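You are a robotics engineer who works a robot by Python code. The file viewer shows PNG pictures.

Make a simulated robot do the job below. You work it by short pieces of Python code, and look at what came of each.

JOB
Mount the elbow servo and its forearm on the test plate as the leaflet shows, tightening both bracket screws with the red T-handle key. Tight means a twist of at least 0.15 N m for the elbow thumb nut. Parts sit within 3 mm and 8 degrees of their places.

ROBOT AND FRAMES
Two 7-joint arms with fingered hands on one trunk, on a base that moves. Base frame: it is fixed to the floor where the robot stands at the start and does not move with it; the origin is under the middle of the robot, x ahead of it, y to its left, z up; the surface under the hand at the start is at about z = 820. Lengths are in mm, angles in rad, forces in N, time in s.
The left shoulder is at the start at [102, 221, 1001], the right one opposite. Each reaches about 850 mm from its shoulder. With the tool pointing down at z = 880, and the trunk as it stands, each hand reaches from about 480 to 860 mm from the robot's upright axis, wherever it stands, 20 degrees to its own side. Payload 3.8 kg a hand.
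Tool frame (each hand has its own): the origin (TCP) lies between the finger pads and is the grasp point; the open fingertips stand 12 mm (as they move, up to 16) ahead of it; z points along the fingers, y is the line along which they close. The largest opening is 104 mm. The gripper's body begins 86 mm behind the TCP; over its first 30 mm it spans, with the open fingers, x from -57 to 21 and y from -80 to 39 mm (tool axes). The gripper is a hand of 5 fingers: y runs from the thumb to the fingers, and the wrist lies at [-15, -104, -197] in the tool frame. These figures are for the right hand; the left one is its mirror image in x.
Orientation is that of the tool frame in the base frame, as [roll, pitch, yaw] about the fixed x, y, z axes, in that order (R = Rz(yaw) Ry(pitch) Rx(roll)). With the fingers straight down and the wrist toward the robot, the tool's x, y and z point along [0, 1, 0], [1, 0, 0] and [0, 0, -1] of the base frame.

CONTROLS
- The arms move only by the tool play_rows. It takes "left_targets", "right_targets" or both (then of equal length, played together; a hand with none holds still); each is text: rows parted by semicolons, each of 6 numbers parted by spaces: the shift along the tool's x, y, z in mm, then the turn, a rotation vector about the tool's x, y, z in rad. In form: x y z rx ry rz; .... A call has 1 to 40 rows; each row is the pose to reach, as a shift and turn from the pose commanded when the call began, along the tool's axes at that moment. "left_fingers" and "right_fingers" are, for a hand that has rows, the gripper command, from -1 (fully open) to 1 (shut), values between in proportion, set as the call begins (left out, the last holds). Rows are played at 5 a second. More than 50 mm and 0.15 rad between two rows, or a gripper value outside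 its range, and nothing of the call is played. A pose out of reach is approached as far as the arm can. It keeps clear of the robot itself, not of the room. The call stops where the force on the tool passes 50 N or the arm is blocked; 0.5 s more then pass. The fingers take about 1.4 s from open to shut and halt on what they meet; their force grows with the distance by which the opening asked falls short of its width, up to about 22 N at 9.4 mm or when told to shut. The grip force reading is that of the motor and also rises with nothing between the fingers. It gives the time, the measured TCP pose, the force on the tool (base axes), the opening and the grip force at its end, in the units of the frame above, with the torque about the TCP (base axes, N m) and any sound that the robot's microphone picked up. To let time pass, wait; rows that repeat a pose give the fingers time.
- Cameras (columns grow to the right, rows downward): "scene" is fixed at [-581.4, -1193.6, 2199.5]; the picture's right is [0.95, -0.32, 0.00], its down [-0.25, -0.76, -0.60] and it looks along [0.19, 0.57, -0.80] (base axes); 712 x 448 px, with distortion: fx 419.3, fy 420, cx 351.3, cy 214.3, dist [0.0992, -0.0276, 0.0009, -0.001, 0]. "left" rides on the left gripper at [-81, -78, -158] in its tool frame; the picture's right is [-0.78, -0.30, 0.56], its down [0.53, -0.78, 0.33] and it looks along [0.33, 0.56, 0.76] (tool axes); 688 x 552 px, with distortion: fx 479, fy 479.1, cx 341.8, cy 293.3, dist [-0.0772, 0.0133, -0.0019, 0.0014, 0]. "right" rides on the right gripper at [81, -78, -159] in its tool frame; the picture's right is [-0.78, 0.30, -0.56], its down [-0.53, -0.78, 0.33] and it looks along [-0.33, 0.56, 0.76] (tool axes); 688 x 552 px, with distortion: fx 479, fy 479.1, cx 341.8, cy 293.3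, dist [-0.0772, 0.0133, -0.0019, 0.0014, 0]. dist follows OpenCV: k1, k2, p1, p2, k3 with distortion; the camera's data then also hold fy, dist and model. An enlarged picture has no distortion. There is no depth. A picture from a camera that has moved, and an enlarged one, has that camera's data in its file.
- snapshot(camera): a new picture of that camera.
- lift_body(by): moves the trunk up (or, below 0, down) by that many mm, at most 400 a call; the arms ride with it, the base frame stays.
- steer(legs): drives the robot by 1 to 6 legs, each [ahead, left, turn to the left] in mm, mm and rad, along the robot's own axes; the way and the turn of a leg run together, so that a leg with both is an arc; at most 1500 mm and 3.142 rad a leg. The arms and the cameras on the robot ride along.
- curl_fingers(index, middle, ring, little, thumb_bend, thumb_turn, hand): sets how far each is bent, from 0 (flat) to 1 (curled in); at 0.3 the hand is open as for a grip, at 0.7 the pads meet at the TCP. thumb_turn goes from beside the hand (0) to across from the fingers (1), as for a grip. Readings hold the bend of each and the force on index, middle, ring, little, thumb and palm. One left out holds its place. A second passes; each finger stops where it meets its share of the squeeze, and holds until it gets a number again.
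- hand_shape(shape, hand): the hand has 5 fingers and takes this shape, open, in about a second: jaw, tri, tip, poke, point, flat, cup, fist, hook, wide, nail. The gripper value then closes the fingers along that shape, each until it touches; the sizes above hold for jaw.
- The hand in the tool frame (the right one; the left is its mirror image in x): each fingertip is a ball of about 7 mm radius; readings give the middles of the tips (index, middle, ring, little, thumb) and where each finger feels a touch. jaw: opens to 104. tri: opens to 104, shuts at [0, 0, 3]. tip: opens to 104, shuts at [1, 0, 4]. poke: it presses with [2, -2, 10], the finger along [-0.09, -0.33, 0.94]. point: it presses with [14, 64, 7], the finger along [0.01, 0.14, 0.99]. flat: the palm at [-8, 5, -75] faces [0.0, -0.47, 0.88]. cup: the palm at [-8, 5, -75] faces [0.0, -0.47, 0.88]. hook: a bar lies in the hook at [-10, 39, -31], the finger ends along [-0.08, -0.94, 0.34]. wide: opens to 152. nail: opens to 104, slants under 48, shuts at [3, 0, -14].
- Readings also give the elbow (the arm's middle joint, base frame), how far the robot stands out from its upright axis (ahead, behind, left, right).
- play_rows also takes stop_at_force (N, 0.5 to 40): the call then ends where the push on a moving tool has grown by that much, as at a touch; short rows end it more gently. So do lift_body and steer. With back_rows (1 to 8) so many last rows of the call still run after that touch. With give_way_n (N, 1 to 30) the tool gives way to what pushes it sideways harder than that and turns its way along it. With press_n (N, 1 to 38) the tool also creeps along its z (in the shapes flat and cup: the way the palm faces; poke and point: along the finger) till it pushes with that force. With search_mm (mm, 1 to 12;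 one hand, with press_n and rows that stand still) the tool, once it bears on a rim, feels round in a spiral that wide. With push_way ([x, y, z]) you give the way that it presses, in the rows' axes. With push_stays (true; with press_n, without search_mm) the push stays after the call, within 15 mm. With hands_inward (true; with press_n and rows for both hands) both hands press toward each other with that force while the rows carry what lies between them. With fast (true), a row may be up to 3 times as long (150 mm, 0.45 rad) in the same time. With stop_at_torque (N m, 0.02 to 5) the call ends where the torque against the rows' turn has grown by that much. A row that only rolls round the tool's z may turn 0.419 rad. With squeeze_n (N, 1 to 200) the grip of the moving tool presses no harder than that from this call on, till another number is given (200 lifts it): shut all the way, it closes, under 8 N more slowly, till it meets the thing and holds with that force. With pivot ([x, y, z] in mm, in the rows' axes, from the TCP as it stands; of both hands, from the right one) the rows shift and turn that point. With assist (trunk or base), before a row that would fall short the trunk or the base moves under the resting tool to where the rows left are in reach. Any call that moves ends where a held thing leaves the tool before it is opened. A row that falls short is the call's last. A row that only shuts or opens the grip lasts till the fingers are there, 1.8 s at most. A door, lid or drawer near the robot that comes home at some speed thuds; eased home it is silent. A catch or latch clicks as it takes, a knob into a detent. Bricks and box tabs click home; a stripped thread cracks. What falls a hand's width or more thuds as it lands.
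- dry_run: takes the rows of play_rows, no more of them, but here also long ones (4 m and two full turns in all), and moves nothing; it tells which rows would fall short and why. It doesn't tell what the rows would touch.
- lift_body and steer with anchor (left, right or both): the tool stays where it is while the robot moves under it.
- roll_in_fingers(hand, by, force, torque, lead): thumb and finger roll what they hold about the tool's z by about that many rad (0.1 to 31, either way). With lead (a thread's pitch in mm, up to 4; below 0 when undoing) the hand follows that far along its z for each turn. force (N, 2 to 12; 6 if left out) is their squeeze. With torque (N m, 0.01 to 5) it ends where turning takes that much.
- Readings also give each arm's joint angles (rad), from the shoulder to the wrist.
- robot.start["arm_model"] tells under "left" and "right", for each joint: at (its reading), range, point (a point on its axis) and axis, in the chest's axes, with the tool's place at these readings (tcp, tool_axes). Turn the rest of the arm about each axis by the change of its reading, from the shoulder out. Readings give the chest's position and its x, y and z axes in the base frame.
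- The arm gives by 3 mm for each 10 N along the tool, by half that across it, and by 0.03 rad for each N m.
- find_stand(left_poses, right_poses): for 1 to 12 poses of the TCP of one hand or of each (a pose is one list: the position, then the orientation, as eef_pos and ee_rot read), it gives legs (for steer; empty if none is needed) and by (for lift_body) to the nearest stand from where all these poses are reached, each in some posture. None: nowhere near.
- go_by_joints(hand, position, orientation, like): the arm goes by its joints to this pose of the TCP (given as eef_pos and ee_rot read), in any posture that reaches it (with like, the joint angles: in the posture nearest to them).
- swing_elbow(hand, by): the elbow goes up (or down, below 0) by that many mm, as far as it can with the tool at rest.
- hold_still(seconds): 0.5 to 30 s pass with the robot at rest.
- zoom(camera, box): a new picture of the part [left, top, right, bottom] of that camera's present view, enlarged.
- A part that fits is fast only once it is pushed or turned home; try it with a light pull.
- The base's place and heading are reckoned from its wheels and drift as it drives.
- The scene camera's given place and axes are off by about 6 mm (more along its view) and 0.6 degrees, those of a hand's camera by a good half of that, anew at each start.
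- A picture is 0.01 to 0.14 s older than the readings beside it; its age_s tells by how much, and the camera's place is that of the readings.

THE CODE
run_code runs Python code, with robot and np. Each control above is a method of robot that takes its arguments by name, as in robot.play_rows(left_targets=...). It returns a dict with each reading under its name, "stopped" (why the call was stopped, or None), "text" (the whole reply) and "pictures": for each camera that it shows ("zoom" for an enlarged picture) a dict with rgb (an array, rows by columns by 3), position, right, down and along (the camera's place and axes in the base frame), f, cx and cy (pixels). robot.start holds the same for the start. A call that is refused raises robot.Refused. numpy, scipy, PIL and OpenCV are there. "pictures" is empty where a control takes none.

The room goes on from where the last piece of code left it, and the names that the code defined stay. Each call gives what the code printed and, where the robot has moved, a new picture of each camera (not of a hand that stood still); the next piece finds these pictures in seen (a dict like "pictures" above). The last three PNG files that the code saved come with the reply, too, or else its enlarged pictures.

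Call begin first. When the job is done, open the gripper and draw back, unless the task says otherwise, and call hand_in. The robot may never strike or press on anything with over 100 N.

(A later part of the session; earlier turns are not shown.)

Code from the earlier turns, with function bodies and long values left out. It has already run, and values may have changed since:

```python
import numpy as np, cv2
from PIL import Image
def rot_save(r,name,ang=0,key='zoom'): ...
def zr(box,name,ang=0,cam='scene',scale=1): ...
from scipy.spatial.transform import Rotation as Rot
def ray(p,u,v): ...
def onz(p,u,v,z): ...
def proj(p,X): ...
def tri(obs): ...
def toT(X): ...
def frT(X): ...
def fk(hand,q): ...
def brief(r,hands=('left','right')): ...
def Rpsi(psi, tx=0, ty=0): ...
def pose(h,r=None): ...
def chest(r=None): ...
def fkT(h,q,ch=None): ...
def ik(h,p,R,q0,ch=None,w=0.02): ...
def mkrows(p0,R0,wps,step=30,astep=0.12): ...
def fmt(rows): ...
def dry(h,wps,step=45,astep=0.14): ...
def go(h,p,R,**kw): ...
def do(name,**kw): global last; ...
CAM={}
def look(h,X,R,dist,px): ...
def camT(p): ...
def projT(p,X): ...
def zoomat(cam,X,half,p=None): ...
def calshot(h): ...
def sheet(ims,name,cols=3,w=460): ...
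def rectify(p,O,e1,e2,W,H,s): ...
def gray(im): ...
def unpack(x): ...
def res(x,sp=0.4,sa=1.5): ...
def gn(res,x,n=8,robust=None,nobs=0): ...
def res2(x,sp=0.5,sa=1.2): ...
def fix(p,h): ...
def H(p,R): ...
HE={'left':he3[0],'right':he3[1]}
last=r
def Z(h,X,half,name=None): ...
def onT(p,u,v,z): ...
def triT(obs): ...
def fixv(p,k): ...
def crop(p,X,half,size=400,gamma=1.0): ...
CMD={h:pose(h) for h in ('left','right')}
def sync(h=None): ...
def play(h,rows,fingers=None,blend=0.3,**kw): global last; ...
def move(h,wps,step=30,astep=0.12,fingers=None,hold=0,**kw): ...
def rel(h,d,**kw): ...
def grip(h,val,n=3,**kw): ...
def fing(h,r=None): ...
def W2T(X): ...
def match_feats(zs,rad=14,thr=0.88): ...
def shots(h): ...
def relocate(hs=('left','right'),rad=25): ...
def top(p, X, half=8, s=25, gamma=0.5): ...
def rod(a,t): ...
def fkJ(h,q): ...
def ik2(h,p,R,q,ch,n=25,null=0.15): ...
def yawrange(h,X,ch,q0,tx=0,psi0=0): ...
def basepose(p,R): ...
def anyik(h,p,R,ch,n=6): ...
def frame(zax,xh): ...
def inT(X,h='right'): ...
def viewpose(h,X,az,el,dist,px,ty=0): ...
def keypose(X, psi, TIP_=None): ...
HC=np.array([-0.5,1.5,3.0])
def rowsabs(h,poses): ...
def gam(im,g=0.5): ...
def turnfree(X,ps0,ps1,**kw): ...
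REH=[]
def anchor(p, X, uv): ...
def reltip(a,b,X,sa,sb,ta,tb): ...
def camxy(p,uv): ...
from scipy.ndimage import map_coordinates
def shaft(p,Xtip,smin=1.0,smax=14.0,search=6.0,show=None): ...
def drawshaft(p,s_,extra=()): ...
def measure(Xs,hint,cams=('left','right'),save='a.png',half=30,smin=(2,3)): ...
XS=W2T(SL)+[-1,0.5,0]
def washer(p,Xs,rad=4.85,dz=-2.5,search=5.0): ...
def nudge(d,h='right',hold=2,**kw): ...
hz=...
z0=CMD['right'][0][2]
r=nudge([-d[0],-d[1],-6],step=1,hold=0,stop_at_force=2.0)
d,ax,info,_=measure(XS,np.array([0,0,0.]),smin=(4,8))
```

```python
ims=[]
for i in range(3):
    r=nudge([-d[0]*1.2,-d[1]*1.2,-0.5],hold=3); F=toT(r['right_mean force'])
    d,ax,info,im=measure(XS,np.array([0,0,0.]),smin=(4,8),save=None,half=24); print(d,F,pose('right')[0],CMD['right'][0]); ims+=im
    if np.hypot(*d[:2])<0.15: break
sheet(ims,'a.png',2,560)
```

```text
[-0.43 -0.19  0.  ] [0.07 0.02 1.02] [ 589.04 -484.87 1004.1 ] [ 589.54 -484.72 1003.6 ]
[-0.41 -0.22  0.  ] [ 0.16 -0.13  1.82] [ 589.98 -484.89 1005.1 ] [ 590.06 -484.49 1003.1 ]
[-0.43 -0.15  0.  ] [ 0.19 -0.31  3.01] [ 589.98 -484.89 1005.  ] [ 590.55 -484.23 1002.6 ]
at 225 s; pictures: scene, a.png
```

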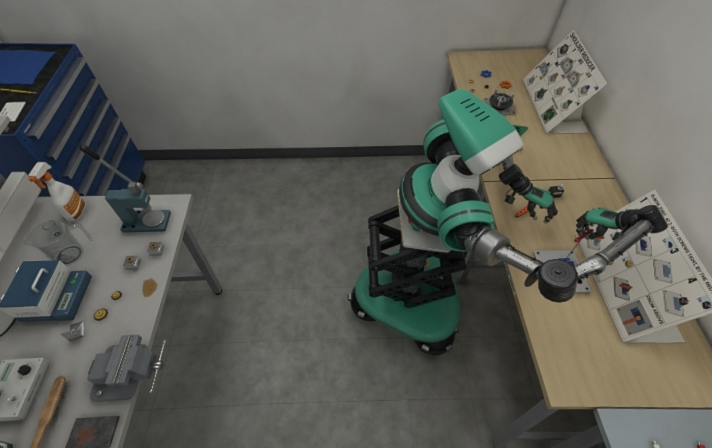

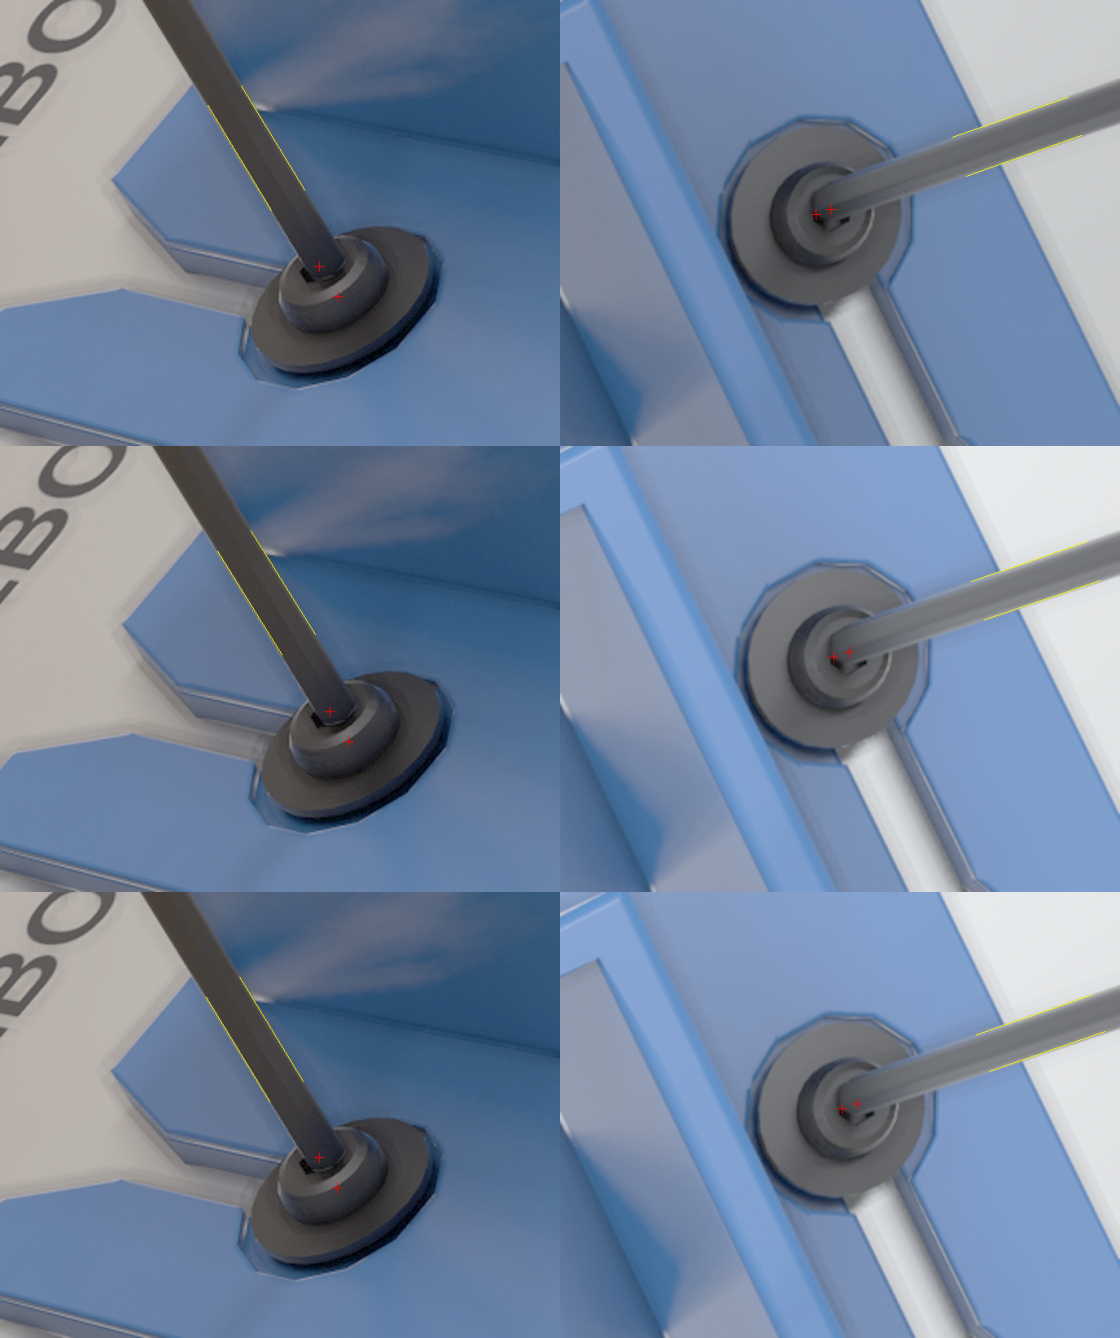

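```python
def twistrows(angs,dzs=None,piv=None,h='right',dxy=None):
    p,R=CMD[h]; c=p+R@HC if piv is None else np.array(piv); out=[]
    for i,a in enumerate(angs):
        Q=Rot.from_euler('z',a,degrees=True).as_matrix(); dz=0 if dzs is None else dzs[i]
        out.append((c+Q@(p-c)+[0,0,dz]+(0 if dxy is None else np.r_[dxy[i],0]),Q@R))
    return rowsabs(h,out)
def psi_(h='right'): R=CMD[h][1]; return np.degrees(np.arctan2(R[1,1],R[0,1]))
ims=[]
for angs in ([4,8,12,12,12],[-4,-8,-12,-16,-20,-24,-24,-24]):
    r=play('right',twistrows(angs),blend=0); F=toT(r['right_mean force'])
    d,ax,info,im=measure(XS,np.array([0,0,0.]),smin=(4,8),save=None,half=24); print(psi_(),d,F,pose('right')[0],r['right_wrist_torque']); ims+=im
sheet(ims,'a.png',2,560)
```

```text
138.84034186603446 [ 0.43 -0.24  0.  ] [-0.22 -0.04 -0.38] [ 591.   -484.47 1001.9 ] [0.0, 0.02, 0.03]
114.84034186603446 [ 0.29 -0.14  0.  ] [-0.1   0.08  0.64] [ 589.91 -483.65 1002.5 ] [0.0, 0.04, -0.04]
at 228 s; pictures: scene, right, a.png
```

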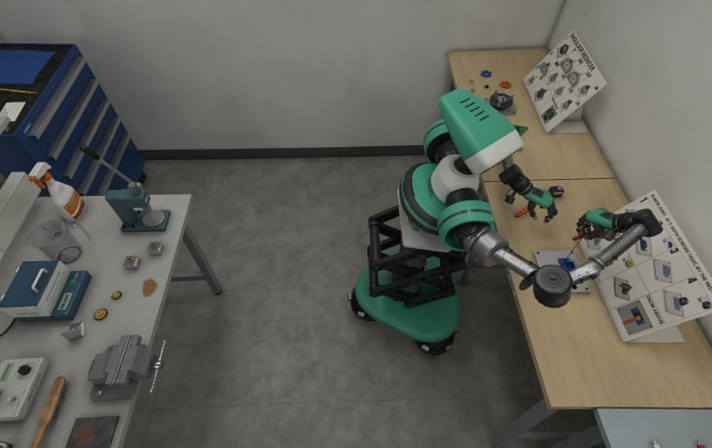

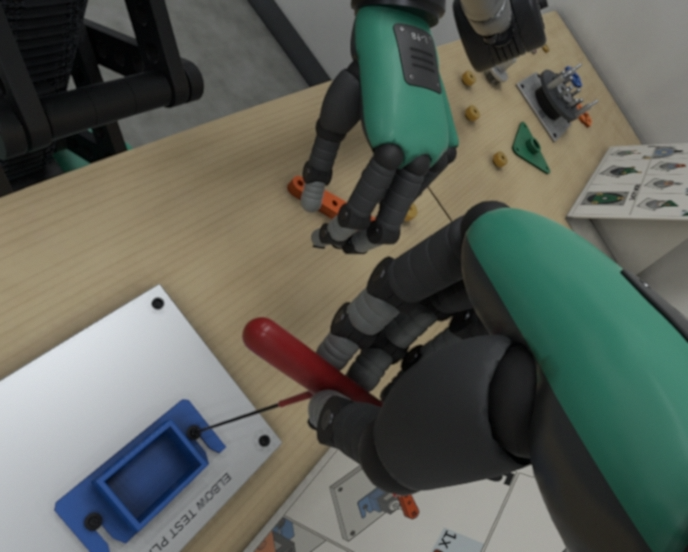

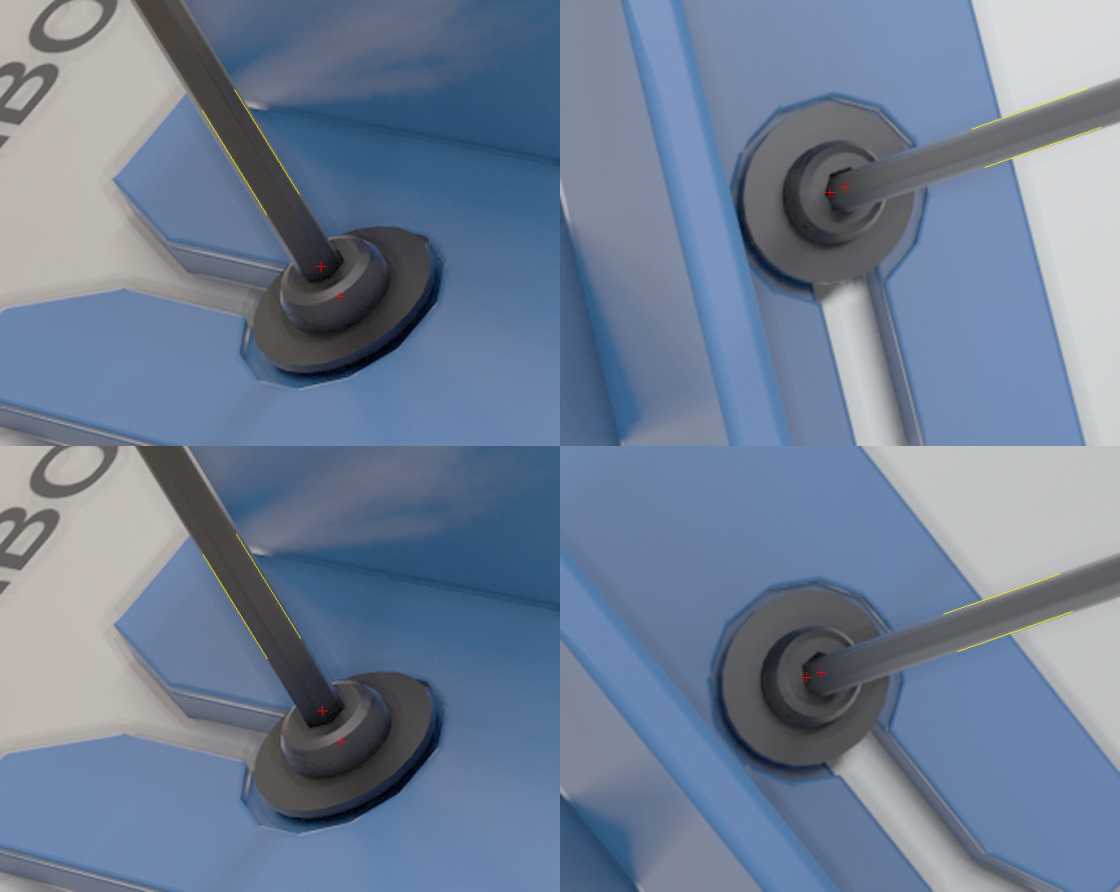

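```python
ims=[]
for i in range(4):
    r=nudge([0,0,-0.7],hold=3); F=toT(r['right_mean force']); print(F,pose('right')[0],CMD['right'][0])
    if F[2]>3.5: break
d,ax,info,im=measure(XS,np.array([0,0,0.]),smin=(4,8),half=24); print(psi_(),d,ax); fing('right')
```

```text
[ 0.29 -0.11  0.94] [ 589.82 -483.68 1002.5 ] [ 590.21 -484.3  1001.9 ]
[0.04 0.19 2.91] [ 589.88 -483.56 1002.4 ] [ 590.21 -484.3  1001.2 ]
[-0.03 -0.17  3.24] [ 589.88 -483.56 1002.4 ] [ 590.21 -484.3  1000.5 ]
[0.41 0.01 4.48] [ 589.89 -483.24 1002.2 ] [ 590.21 -484.3   999.8 ]
114.84034186603446 [ 0.23 -0.13  0.  ] [-0.  0.  1.]
right w 9.2 gf 17.1 ff [10.8, 2.9, 1.9, 0.1, 15.4, 0.0] tips [[5.9, 11.9, 3.8], [-11.0, 10.8, 2.5], [-27.6, 9.6, 0.7], [0.0, -10.6, 1.9]] F [0.41 0.01 4.48] {'right_touch': [[6.9, 8.2, 4.1], [-9.9, 5.9, 4.3], [-27.0, 4.8, 2.1], None, [0.2, -4.7, 3.4]]}
at 231 s; pictures: scene, a.png
```

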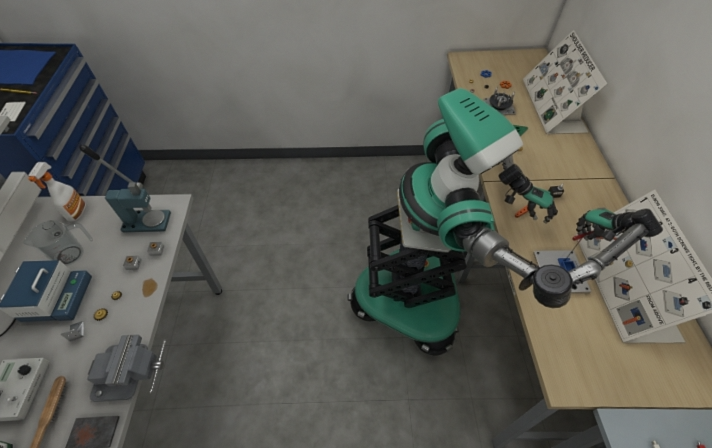

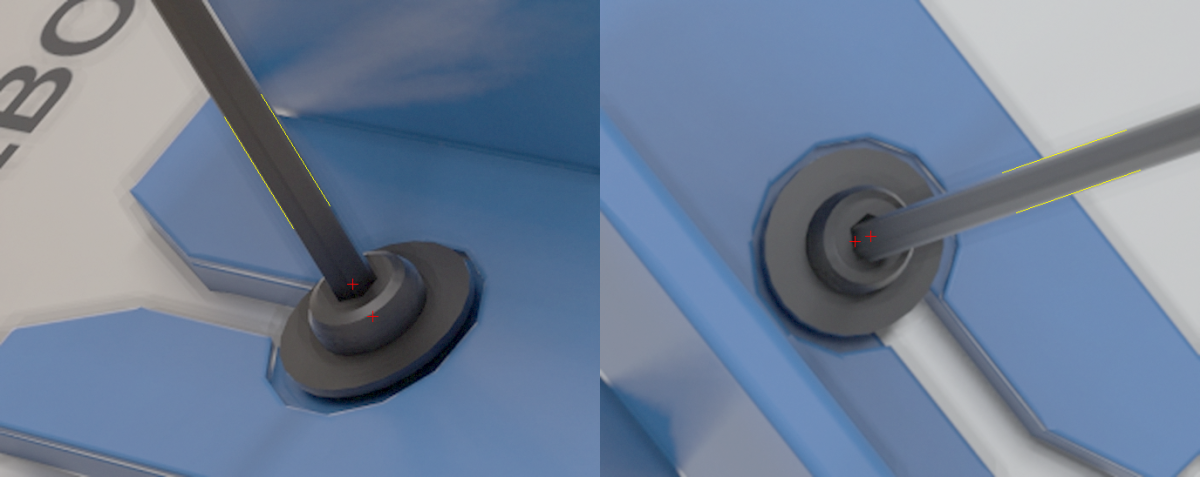

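```python
def torque(h='right',n=4):
    T=[];F=[]
    for i in range(n):
        r=do('hold_still',seconds=0.5); T.append(toT(r[h+'_wrist_torque'])); F.append(toT(r[h+'_mean force']))
    return np.mean(T,0),np.mean(F,0)
ims=[]; TURNED={'L':12,'R':0}
for i in range(4):
    ps=psi_()
    r=play('right',twistrows([-5,-10,-15,-20,-25,-30],[-0.01*k for k in range(1,7)]),blend=0,stop_at_torque=0.15)
    T,F=torque(n=2); TURNED['L']+=ps-psi_()
    a=Z('left',XS+[0,0,2],24); b=Z('right',XS+[0,0,2],24); ims+=[gam(a['rgb']),gam(b['rgb'])]
    print(round(psi_(),1),r['stopped'],np.round(T,3).tolist(),F,pose('right')[0],last['right_finger forces'])
    if r['stopped']: break
sheet(ims,'a.png',4,344)
```

```text
84.8 None [-0.013, -0.009, 0.005] [0.2  0.   6.04] [ 589.15 -482.53 1002.4 ] [10.9, 2.0, 2.8, 0.0, 15.5, 0.0]
54.8 None [-0.037, -0.017, 0.045] [ 0.32 -0.14  4.99] [ 590.21 -482.93 1002.8 ] [10.3, 1.8, 2.6, 0.1, 15.0, 0.0]
24.8 None [-0.043, -0.029, 0.015] [ 0.12 -0.23  7.38] [ 589.03 -482.15 1002.3 ] [10.6, 2.1, 3.0, 0.0, 15.6, 0.1]
-5.2 None [-0.03, -0.004, -0.01] [0.02 0.19 5.22] [ 588.16 -481.37 1003.8 ] [10.9, 1.7, 2.9, 0.0, 15.7, 0.0]
at 242 s; pictures: scene, right, a.png
```

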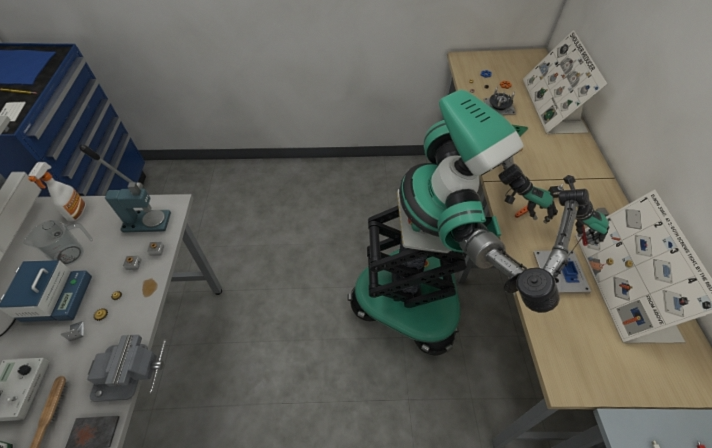

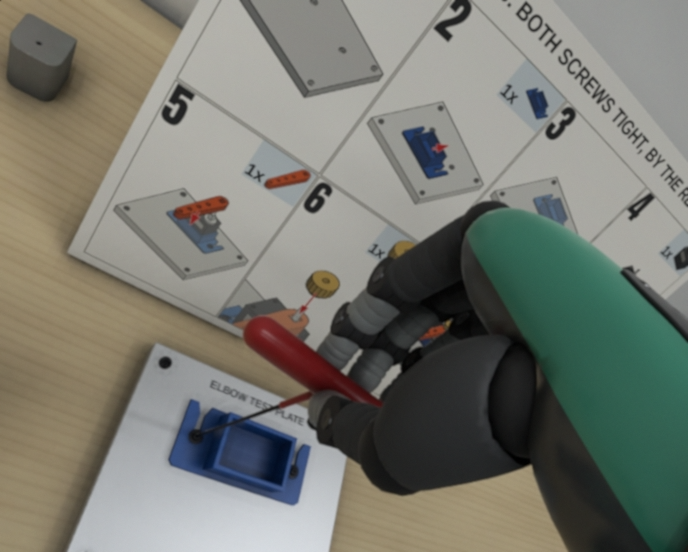

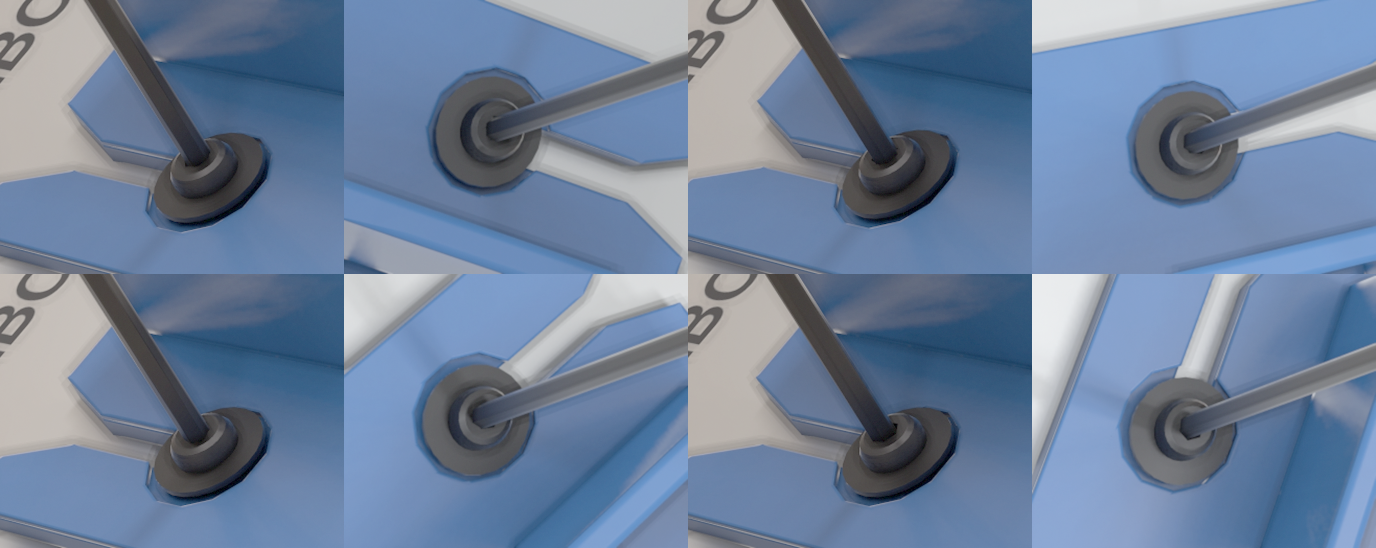

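```python
def closeup(h,Xs,half=3.5,size=300,g=0.45):
    p=Z(h,np.array(Xs)+[0,0,1],20); uv,ws,C=washer(p,Xs); q=anchor(p,C,uv)
    im=top(q,Xs,half,size/(2*half),1.0).astype(np.float32).mean(2); lo,hi=np.percentile(im,[0.5,90]); im=np.clip((im-lo)/(hi-lo+1e-3),0,1)**0.7*255
    return np.repeat(im[...,None],3,2).astype(np.uint8)
ims=[];ims2=[]
for i in range(4):
    ps=psi_()
    r=play('right',twistrows([-5,-10,-15]),blend=0,stop_at_torque=0.15)
    T,F=torque(n=2); TURNED['L']+=ps-psi_()
    ims.append(closeup('left',XS)); ims2.append(closeup('right',XS))
    print(round(psi_(),1),r['stopped'],np.round(T,3).tolist(),F,pose('right')[0],last['right_finger forces'])
    if r['stopped']: break
sheet(ims+ims2,'a.png',4,300)
```

```text
-20.2 None [-0.042, 0.018, -0.005] [-0.22 -0.01  7.29] [ 588.69 -483.09 1003.8 ] [10.2, 1.9, 3.4, 0.0, 15.3, 0.1]
-35.0 None [0.0, 0.016, 0.0] [-0.08 -0.22  5.45] [ 588.98 -482.69 1004.1 ] [9.8, 2.0, 3.0, 0.0, 15.0, 0.0]
-50.0 None [0.013, 0.025, 0.025] [-0.18  0.14  6.03] [ 590.35 -481.01 1002.4 ] [9.6, 1.8, 2.9, 0.0, 14.8, 0.1]
-65.0 None [-0.022, 0.004, -0.005] [0.03 0.13 5.76] [ 590.67 -480.7  1002.4 ] [10.7, 1.9, 2.9, 0.0, 15.6, 0.1]
at 250 s; pictures: scene, right, a.png
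```

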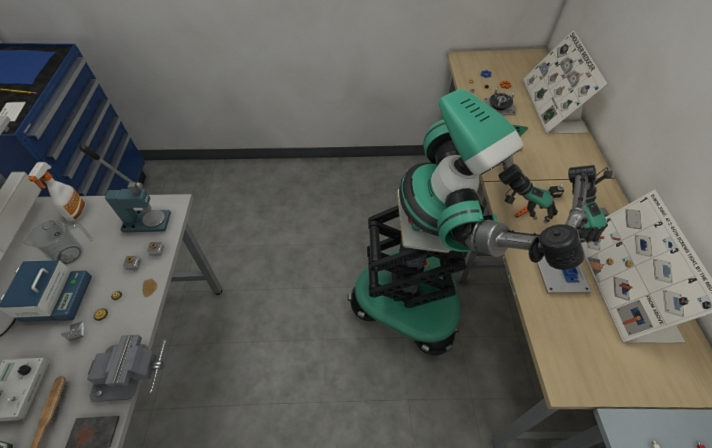

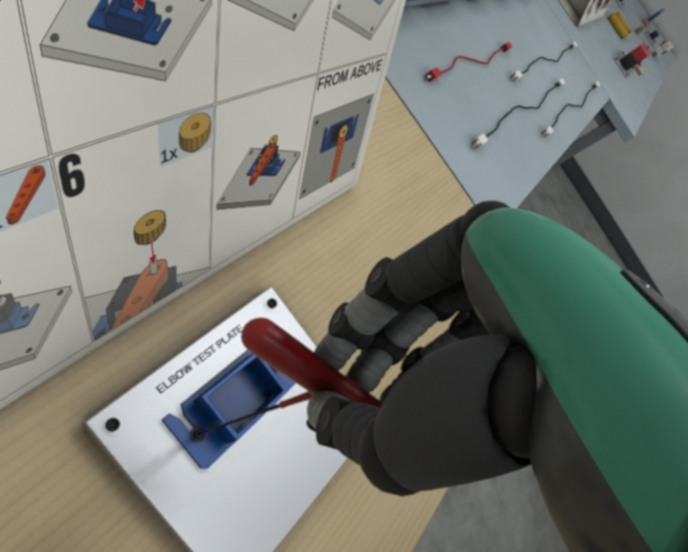

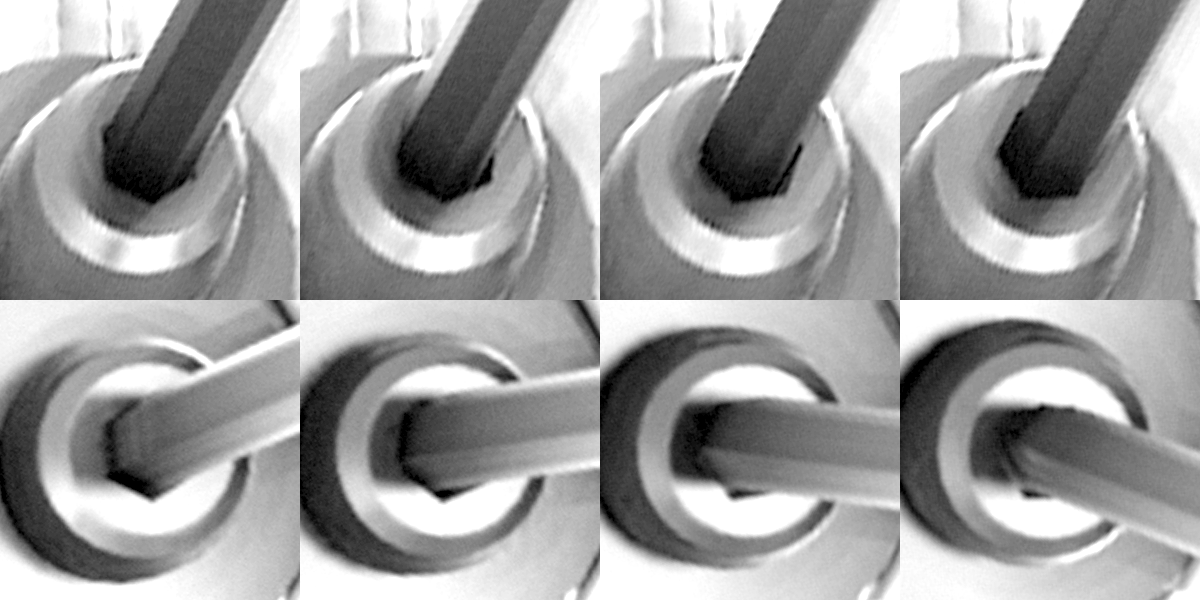

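```python
def meanF(r,h='right'): return toT(r.get(h+'_mean force',r[h+'_force']))
def liftout(up=7.0):
    r=play('right',twistrows([1.5,3,3,3,3,3,3],[0,0,1.5,3,up*0.7,up,up]),blend=0); return r
def swing(ps1):
    da=ps1-psi_(); 
    if da<-180: da+=360
    n=max(1,int(np.ceil(abs(da)/7.5))); angs=list(np.linspace(0,da,n+1)[1:])+[da]*2
    return play('right',twistrows(angs),blend=0.0)
def servo(Xs,hz,tol=0.25,n=6,dz=0,save='a.png'):
    for i in range(n):
        d,ax,info,im=measure(Xs,np.array([0,0,hz]),save=save)
        print('  servo',d[:2],ax[:2],info)
        if min(x[0] for x in info)<0.45 or min(x[1] for x in info)<0.06: print('  weak detection'); return None
        if np.hypot(*d[:2])<tol and dz==0: return d
        if np.hypot(*d[:2])>7: return None
        g=1.0 if np.hypot(*d[:2])>1 else 0.8
        nudge([-d[0]*g,-d[1]*g,dz],hold=3); hz+=dz; dz=0
    d,ax,info,im=measure(Xs,np.array([0,0,hz]),save=save); return d
zin=CMD['right'][0][2]; print(zin,pose('right')[0])
liftout(9.0); r=swing(118); print(psi_(),r['stopped'],r['right_joint angles']); fing('right')
d=servo(XS,5.0)
```

```text
1003.9999999999999 [ 590.67 -480.7  1002.4 ]
117.99999999999999 None [2.21, 0.972, -1.689, 1.546, 2.463, -1.656, -1.363]
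right w 8.0 gf 14.6 ff [8.7, 1.5, 2.0, 0.0, 12.4, 0.0] tips [[5.0, 10.1, 4.3], [-11.0, 11.4, 4.0], [-26.9, 8.8, 0.7], [-0.1, -11.1, 2.1]] F [-0.52 -0.63  0.13] {'right_touch': [[6.4, 6.5, 3.4], [-11.1, 4.8, 5.5], [-26.6, 3.5, 2.3], None, [-1.4, -6.5, 3.2]]}
  servo [1.97 2.34] [ 0.   -0.01] [(0.72, 0.411, 2.2), (0.82, 0.176, 2.05)]
  servo [-1.24 -0.39] [-0.   -0.02] [(0.75, 0.308, 2.2), (0.81, 0.167, 2.15)]
  servo [0.08 0.51] [-0.   -0.02] [(0.72, 0.326, 2.15), (0.79, 0.167, 2.2)]
  servo [0.04 0.47] [-0.   -0.02] [(0.74, 0.322, 2.15), (0.79, 0.166, 2.15)]
  servo [ 0.38 -0.62] [-0.   -0.02] [(0.72, 0.323, 2.15), (0.8, 0.157, 2.2)]
  servo [ 0.16 -0.56] [ 0.   -0.02] [(0.71, 0.33, 2.15), (0.8, 0.159, 2.2)]
at 263 s; pictures: scene, right, a.png
```

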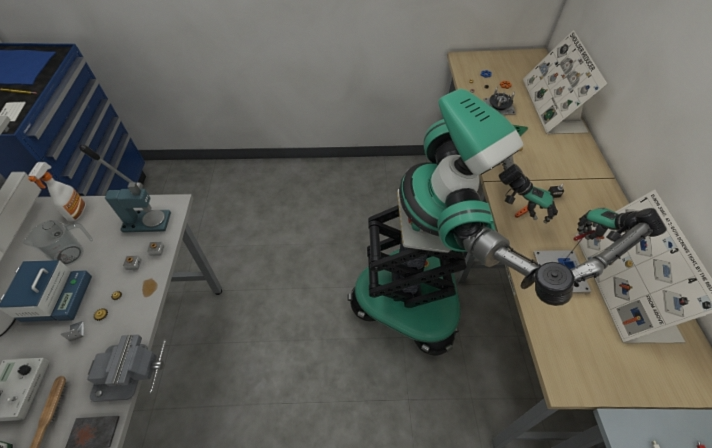

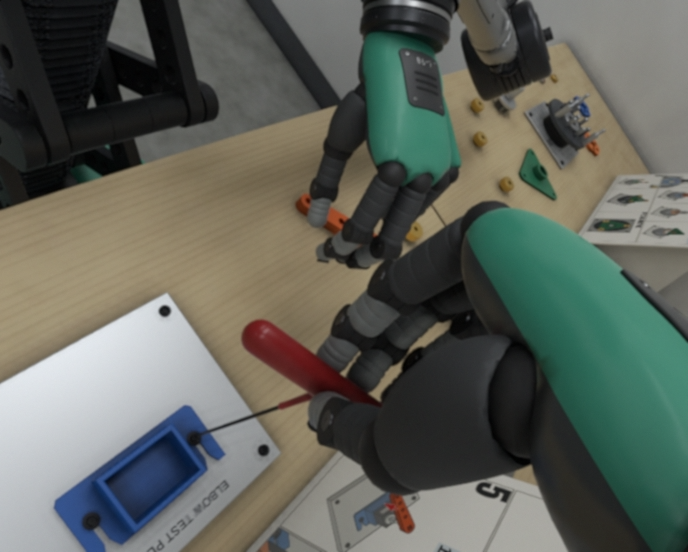

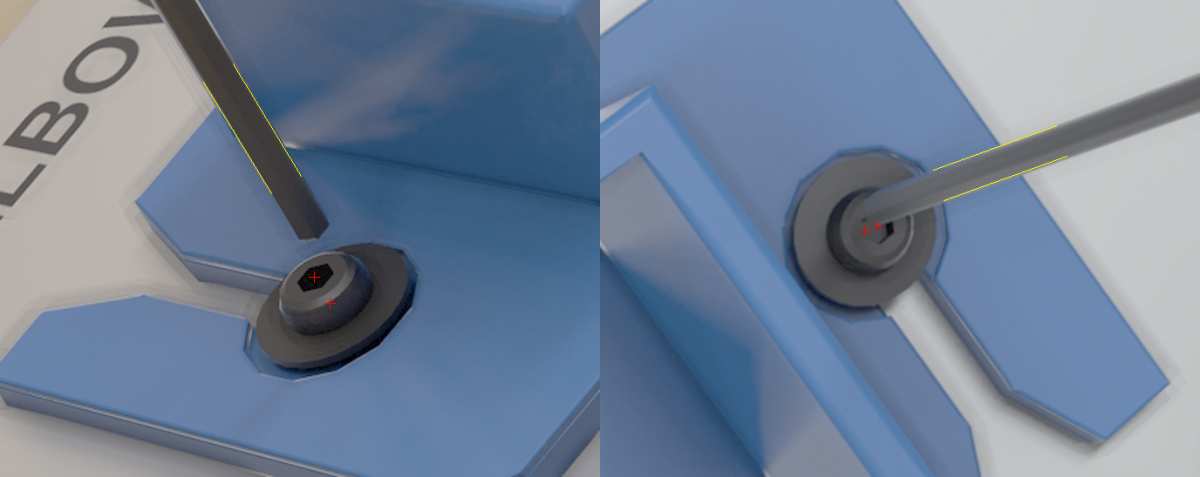

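```python
def land(d,depth=9.0):
    r=nudge([-d[0],-d[1],0],hold=0) if np.hypot(*d[:2])>0.3 else None
    r=nudge([0,0,-depth],step=1,hold=0,stop_at_force=1.5)
    return r['stopped'] is not None
def onmeasure(Xs,save='a.png'):
    d,ax,info,im=measure(Xs,np.array([0,0,0.]),smin=(4,8),half=24,save=save); return d,ax,info
def insert(Xs,hz):
    d,ax,info,_=measure(Xs,np.array([0,0,hz]),save=None)
    for attempt in range(5):
        if not land(d,hz+4.5): print('no touch'); return False
        z0=pose('right')[0][2]; d,ax,info=onmeasure(Xs); print(' landed z',z0,'d',d[:2],info)
        if np.hypot(*d[:2])<0.95: break
        nudge([0,0,3.5 if np.hypot(*d[:2])<3 else 6],hold=1); hz=3.5
        d,ax,info,_=measure(Xs,np.array([0,0,hz]),save=None)
    else: return False
    r=nudge([0,0,-1.2],hold=3); F0=meanF(r)[2]; bias=np.zeros(2)
    for k in range(4):
        n=np.hypot(*d[:2]); want=-d[:2]/max(n,1e-3)*(n+1.0) if n>0.25 else np.zeros(2)
        mv=want-bias*0.5; bias+=mv
        angs=[0,4,8,12,8,4,0,-4,-8,-12,-8,-4,0,0,0]
        r=play('right',twistrows(angs,dxy=[mv]*len(angs)),blend=0); F=meanF(r)[2]
        d,ax,info=onmeasure(Xs); print(' twist F',round(F0,2),'->',round(F,2),'z',pose('right')[0][2],'d',d[:2],info)
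        if np.hypot(*d[:2])<0.5: return True
        if np.hypot(*d[:2])>1.5: return False
        if F<1.5: r=nudge([0,0,-0.7],hold=3); F0=meanF(r)[2]
    return False
def seat(Ft=4.5):
    for i in range(6):
        r=nudge([0,0,0],hold=3) if i==0 else nudge([0,0,-min(1.2,max(0.4,(Ft-F)/2))],hold=3); F=meanF(r)[2]
        if F>Ft-0.8: break
    print(' seated F',round(F,2),'z',pose('right')[0][2]); return F
ok=insert(XS,4.0); print(ok)
if ok: seat(); print(onmeasure(XS)); Image.fromarray(np.hstack([closeup('left',XS),closeup('right',XS)])).save('b.png')
```

```text
landed z 1006.0999999999999 d [ 1.04 -0.16] [(0.79, 0.319, 2.15), (0.81, 0.211, 2.3)]
 landed z 1004.8999999999999 d [0.55 0.19] [(0.77, 0.316, 2.15), (0.82, 0.19, 2.3)]
 twist F 3.11 -> 3.05 z 1005.2999999999998 d [-1.81 -0.37] [(0.71, 0.313, 2.25), (0.82, 0.214, 2.35)]
False
at 271 s; pictures: scene, right, a.png
```

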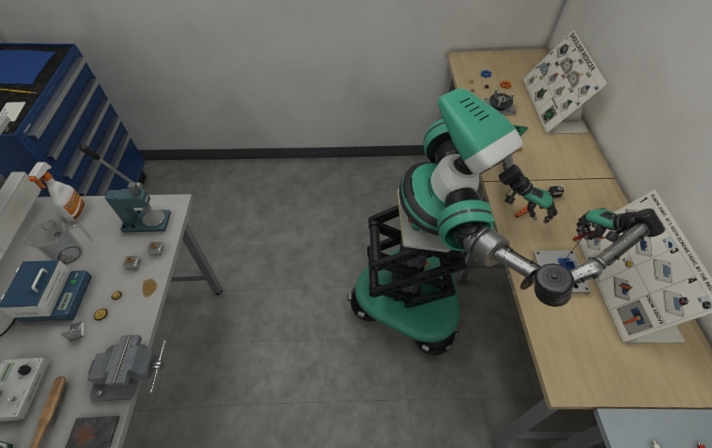

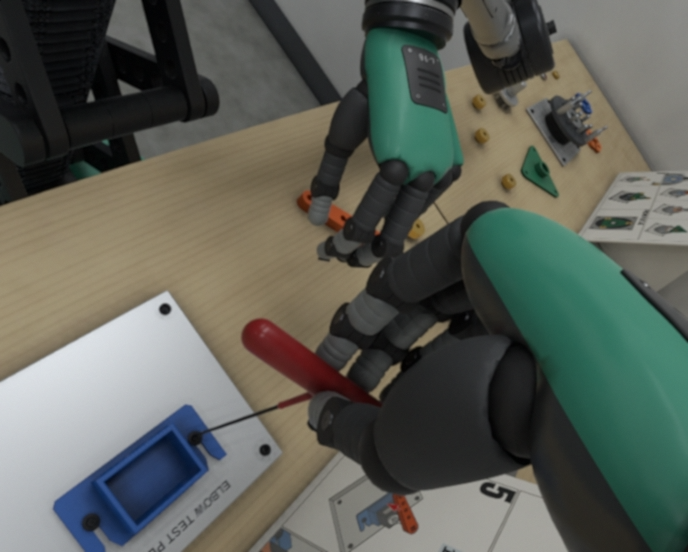

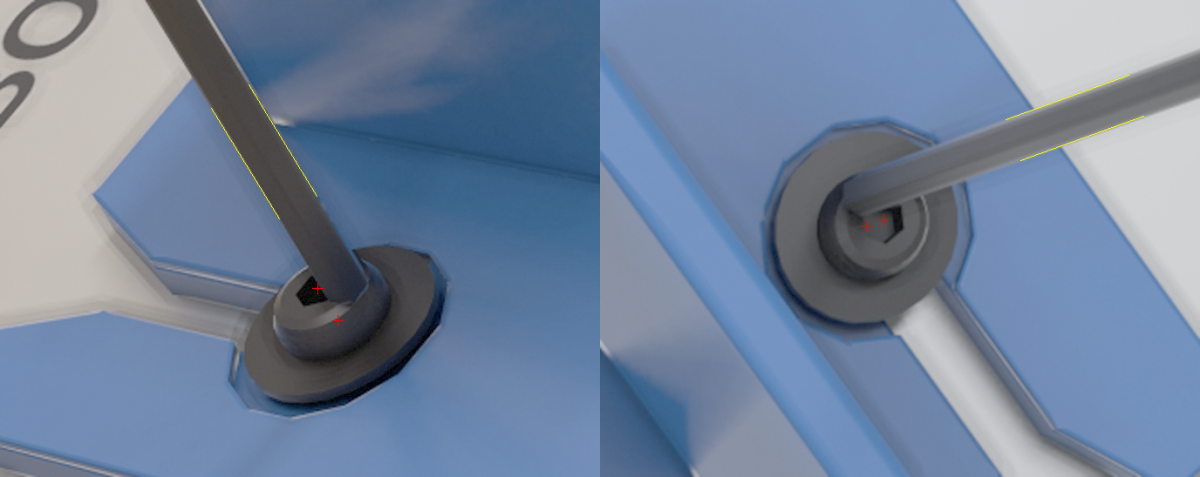

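```python
def hexangle(p,Xs):
    uv,ws,C=washer(p,Xs); q=anchor(p,C,uv)
    im=top(q,Xs,2.5,40,1.0).astype(np.float32).mean(2); g=np.log(cv2.GaussianBlur(im,(0,0),1.5)+3); best=None
    tt=np.linspace(-0.45,0.45,7)
    for a in range(0,60,2):
        nn=np.radians(a+30+60*np.arange(6)); N=np.stack([np.cos(nn),np.sin(nn)],1); Tt=np.stack([-N[:,1],N[:,0]],1)
        def pts(r): return (N[:,None]*r+Tt[:,None]*tt[None,:,None]).reshape(-1,2)
        sh=np.stack(np.meshgrid(np.arange(-0.4,0.41,0.05),np.arange(-0.4,0.41,0.05)),-1).reshape(-1,1,2)
        def val(r):
            P=pts(r)[None]+sh; return map_coordinates(g,[(2.5-P[...,0])*40,(2.5-P[...,1])*40],order=1)
        s_=np.minimum(val(1.15)-val(0.93),0.8).mean(1)
        if best is None or s_.max()>best[0]: best=(s_.max(),a,sh[s_.argmax(),0])
    return best,q
nudge([1.8,0.4,6],hold=2)
a=Z('left',XS+[0,0,1],24); b,q=hexangle(a,XS); print(b); print(hexangle(REH[2][0],XS)[0])
Image.fromarray(np.hstack([gam(top(q,XS,4,50,1.0)),gam(top(hexangle(REH[2][0],XS)[1],XS,4,50,1.0))])).save('a.png')
```

```text
(np.float32(0.79999995), 10, array([-0.1, -0. ]))
(np.float32(0.79999995), 14, array([-0.1 , -0.05]))
at 272 s; pictures: scene, right, a.png
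```

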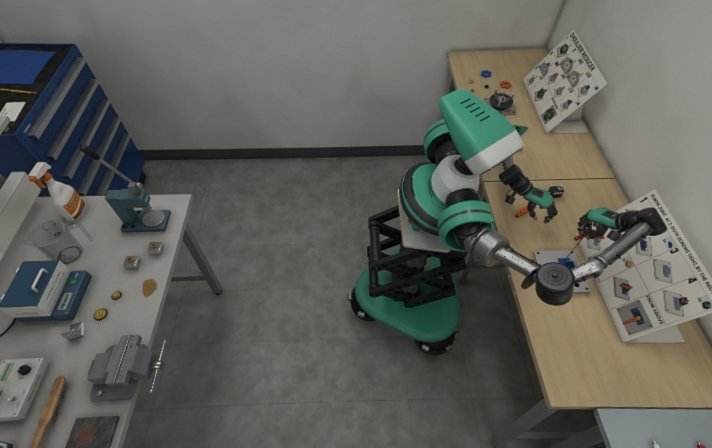

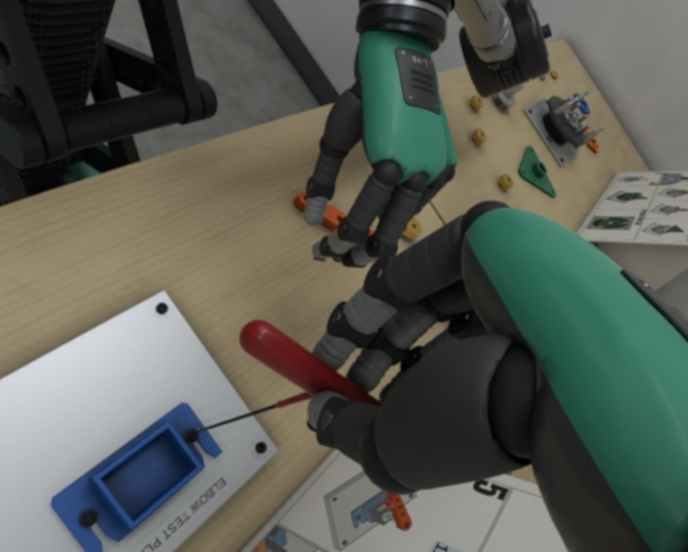

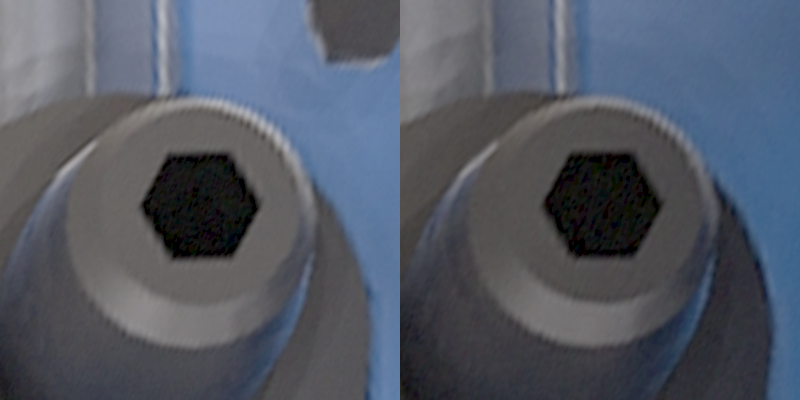

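```python
from scipy import ndimage as ndi
def hexangle(p,Xs):
    uv,ws,C=washer(p,Xs); q=anchor(p,C,uv)
    g=cv2.GaussianBlur(top(q,Xs,2.5,40,1.0).astype(np.float32).mean(2),(0,0),2)
    yy,xx=np.mgrid[:200,:200]; rr=np.hypot(xx-100,yy-100)/40
    lo=np.median(g[rr<0.6]); hi=np.median(g[(rr>1.4)&(rr<1.8)])
    m=(g<(lo+hi)/2)&(rr<1.7); lab,n=ndi.label(m); 
    if lab[100,100]==0: return None
    m=lab==lab[100,100]; z=((100-yy[m])+1j*(100-xx[m]))/40; c=z.mean(); z=z-c
    return np.degrees(np.angle((z**6).sum()))/6%60,m.sum()/1600,np.round(c,2)
print(hexangle(a,XS),hexangle(REH[2][0],XS))
def insert(Xs,hz,tries=4):
    for attempt in range(tries):
        d,ax,info,_=measure(Xs,np.array([0,0,hz]),save=None)
        if min(x[0] for x in info)<0.45 or min(x[1] for x in info)<0.06 or np.hypot(*d[:2])>7: print('weak',d,info); return False
        if np.hypot(*d[:2])>1.2:
            nudge([-d[0],-d[1],0],hold=3); d,ax,info,_=measure(Xs,np.array([0,0,hz]),save=None)
        if not land(d,hz+4.5): print('no touch'); return False
        z0=pose('right')[0][2]; d,ax,info=onmeasure(Xs); print(' landed z %.1f'%z0,'d',d[:2],info)
        if np.hypot(*d[:2])<1.0:
            r=nudge([0,0,-1.2],hold=3); F0=meanF(r)[2]
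            for k,amp in enumerate((6,10,20,30)):
                mv=-d[:2]*(1.0 if k==0 else 0.6) if np.hypot(*d[:2])>0.2 else np.zeros(2)
                m_=int(np.ceil(amp/6)); up=list(np.linspace(0,amp,m_+1)); angs=up+up[-2::-1]+[-x for x in up[1:]+up[-2::-1]]+[0,0]
                r=play('right',twistrows(angs,dxy=[mv]*len(angs)),blend=0); F=meanF(r)[2]
                d,ax,info=onmeasure(Xs); print(' twist',amp,'F %.1f -> %.1f z %.1f'%(F0,F,pose('right')[0][2]),'d',d[:2])
                if np.hypot(*d[:2])<0.55 and (F<F0-1.3 or (k>=1 and np.hypot(*d[:2])<0.4)): return True
                if np.hypot(*d[:2])>1.3: break
        up=4.5 if np.hypot(*d[:2])<3 else 7
        nudge([0,0,up],hold=2); hz=3.5
    return False
swing(125)
ok=insert(XS,4.5); print(ok)
if ok: seat(); print(onmeasure(XS)); Image.fromarray(np.hstack([closeup('left',XS),closeup('right',XS)])).save('b.png')
```

```text
(np.float64(31.621926250429098), np.float64(3.976875), np.complex128(-0.11-0j)) (np.float64(30.901040238277137), np.float64(3.995), np.complex128(-0.09-0.05j))
 landed z 1002.9 d [ 4.8  -1.67] [(0.78, 0.424, 2.1), (0.77, 0.046, 2.0)]
 landed z 1005.1 d [ 1.75 -1.4 ] [(0.78, 0.335, 2.15), (0.78, 0.246, 2.25)]
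 landed z 1005.4 d [0.97 0.42] [(0.76, 0.385, 2.15), (0.78, 0.249, 2.25)]
 landed z 1005.5 d [-0.85  0.14] [(0.75, 0.308, 2.15), (0.81, 0.218, 2.3)]
 twist 6 F 3.1 -> 3.8 z 1004.4 d [-0.7  -0.31]
 twist 10 F 3.1 -> 0.1 z 1004.6 d [5.66 2.27]
False
at 295 s; pictures: scene, right, a.png
```

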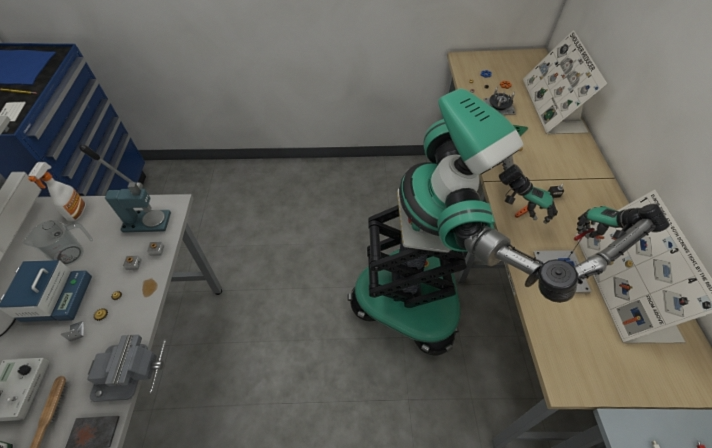

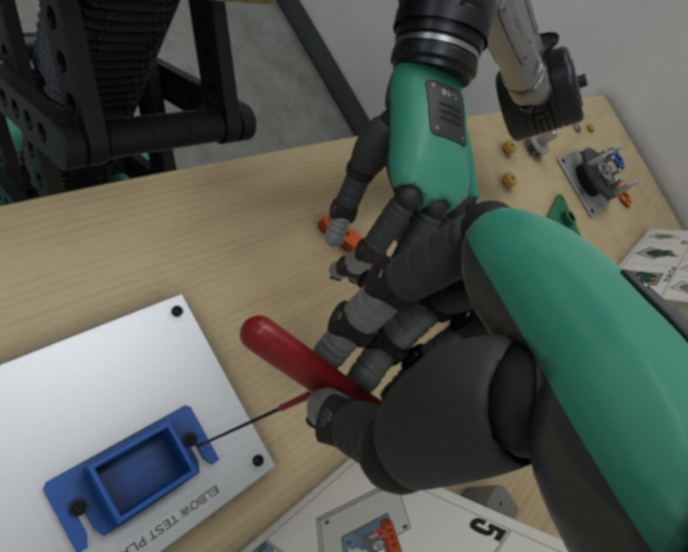

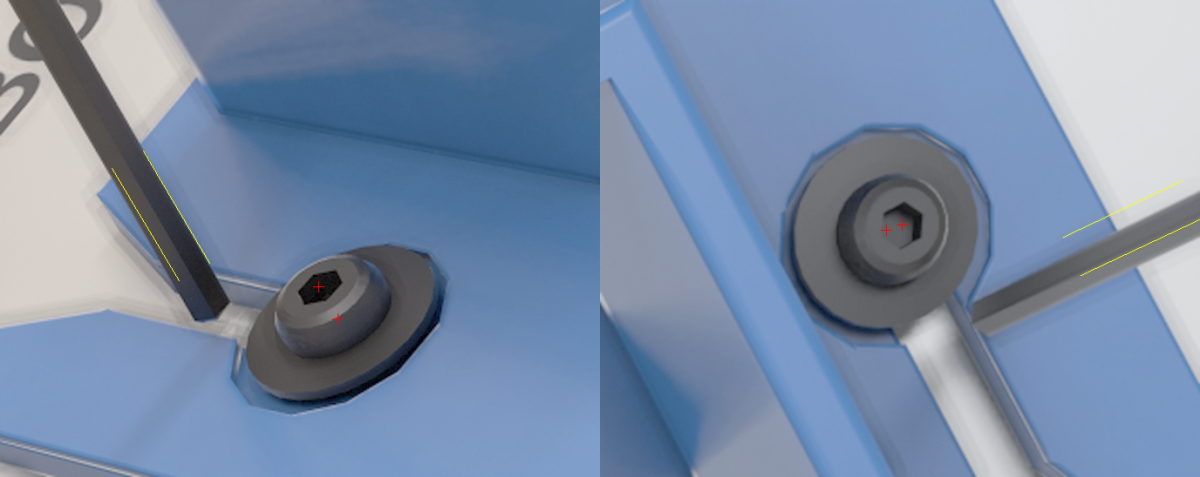

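```python
fing('right')
def tiplat():
    # sleeve end and tip in the right camera, in tool coordinates at assumed depth
    p=fix(robot.zoom(camera='right',box=[170,370,330,498])['pictures']['zoom'],'right'); im=p['rgb'].astype(int)
    red=(im[...,0]>im[...,1]*1.7+5)&(im[...,0]>im[...,2]*1.7+5); lab,n=ndi.label(red); big=np.argmax(np.bincount(lab.ravel())[1:])+1
    ys,xs=np.where(lab==big); sel=ys>100; ys,xs=ys[sel],xs[sel]; k=xs<xs.min()+14
    return p,np.array([xs[k].mean(),ys[k].mean()])
def sleeve(zs=46.0):
    p,uv=tiplat(); M=CAM['right'][1]@Rot.from_rotvec(HE['right'][3:]/1000).as_matrix(); c=CAM['right'][0]+CAM['right'][1]@HE['right'][:3]
    d=M@np.r_[camxy(p,uv),1]; return c+d*(zs-c[2])/d[2]
nudge([0,0,8],hold=1)
for i in range(14):
    r=do('hold_still',seconds=0.5); print(sleeve()[:2],r['right_finger forces'],r['right_bend'],r['right_grip_width'])
Image.fromarray(tiplat()[0]['rgb']).save('a.png')
```

```text
right w 8.4 gf 14.8 ff [8.4, 3.5, 1.1, 0.0, 12.7, 0.0] tips [[6.5, 12.2, 4.2], [-11.0, 11.2, 4.6], [-27.7, 10.0, -0.1], [0.6, -9.0, 2.4]] F [ 0.23  0.07 -0.23] {'right_touch': [[7.3, 8.1, 4.7], [-11.3, 5.8, 3.7], [-26.9, 3.5, 0.9], None, [-0.5, -3.6, 3.2]]}
Traceback (most recent call last):
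  File "code80", line 13, in <module>
    r=do('hold_still',seconds=0.5); print(sleeve()[:2],r['right_finger forces'],r['right_bend'],r['right_grip_width'])
                                          ~~~~~~^^
  File "code80", line 9, in sleeve
    p,uv=tiplat(); M=CAM['right'][1]@Rot.from_rotvec(HE['right'][3:]/1000).as_matrix(); c=CAM['right'][0]+CAM['right'][1]@HE['right'][:3]
         ~~~~~~^^
  File "code80", line 6, in tiplat
    ys,xs=np.where(lab==big); sel=ys>100; ys,xs=ys[sel],xs[sel]; k=xs<xs.min()+14
                                                                      ~~~~~~^^
ValueError: zero-size array to reduction operation minimum which has no identity
at 296 s; pictures: scene, right, 742_zoom.png
```

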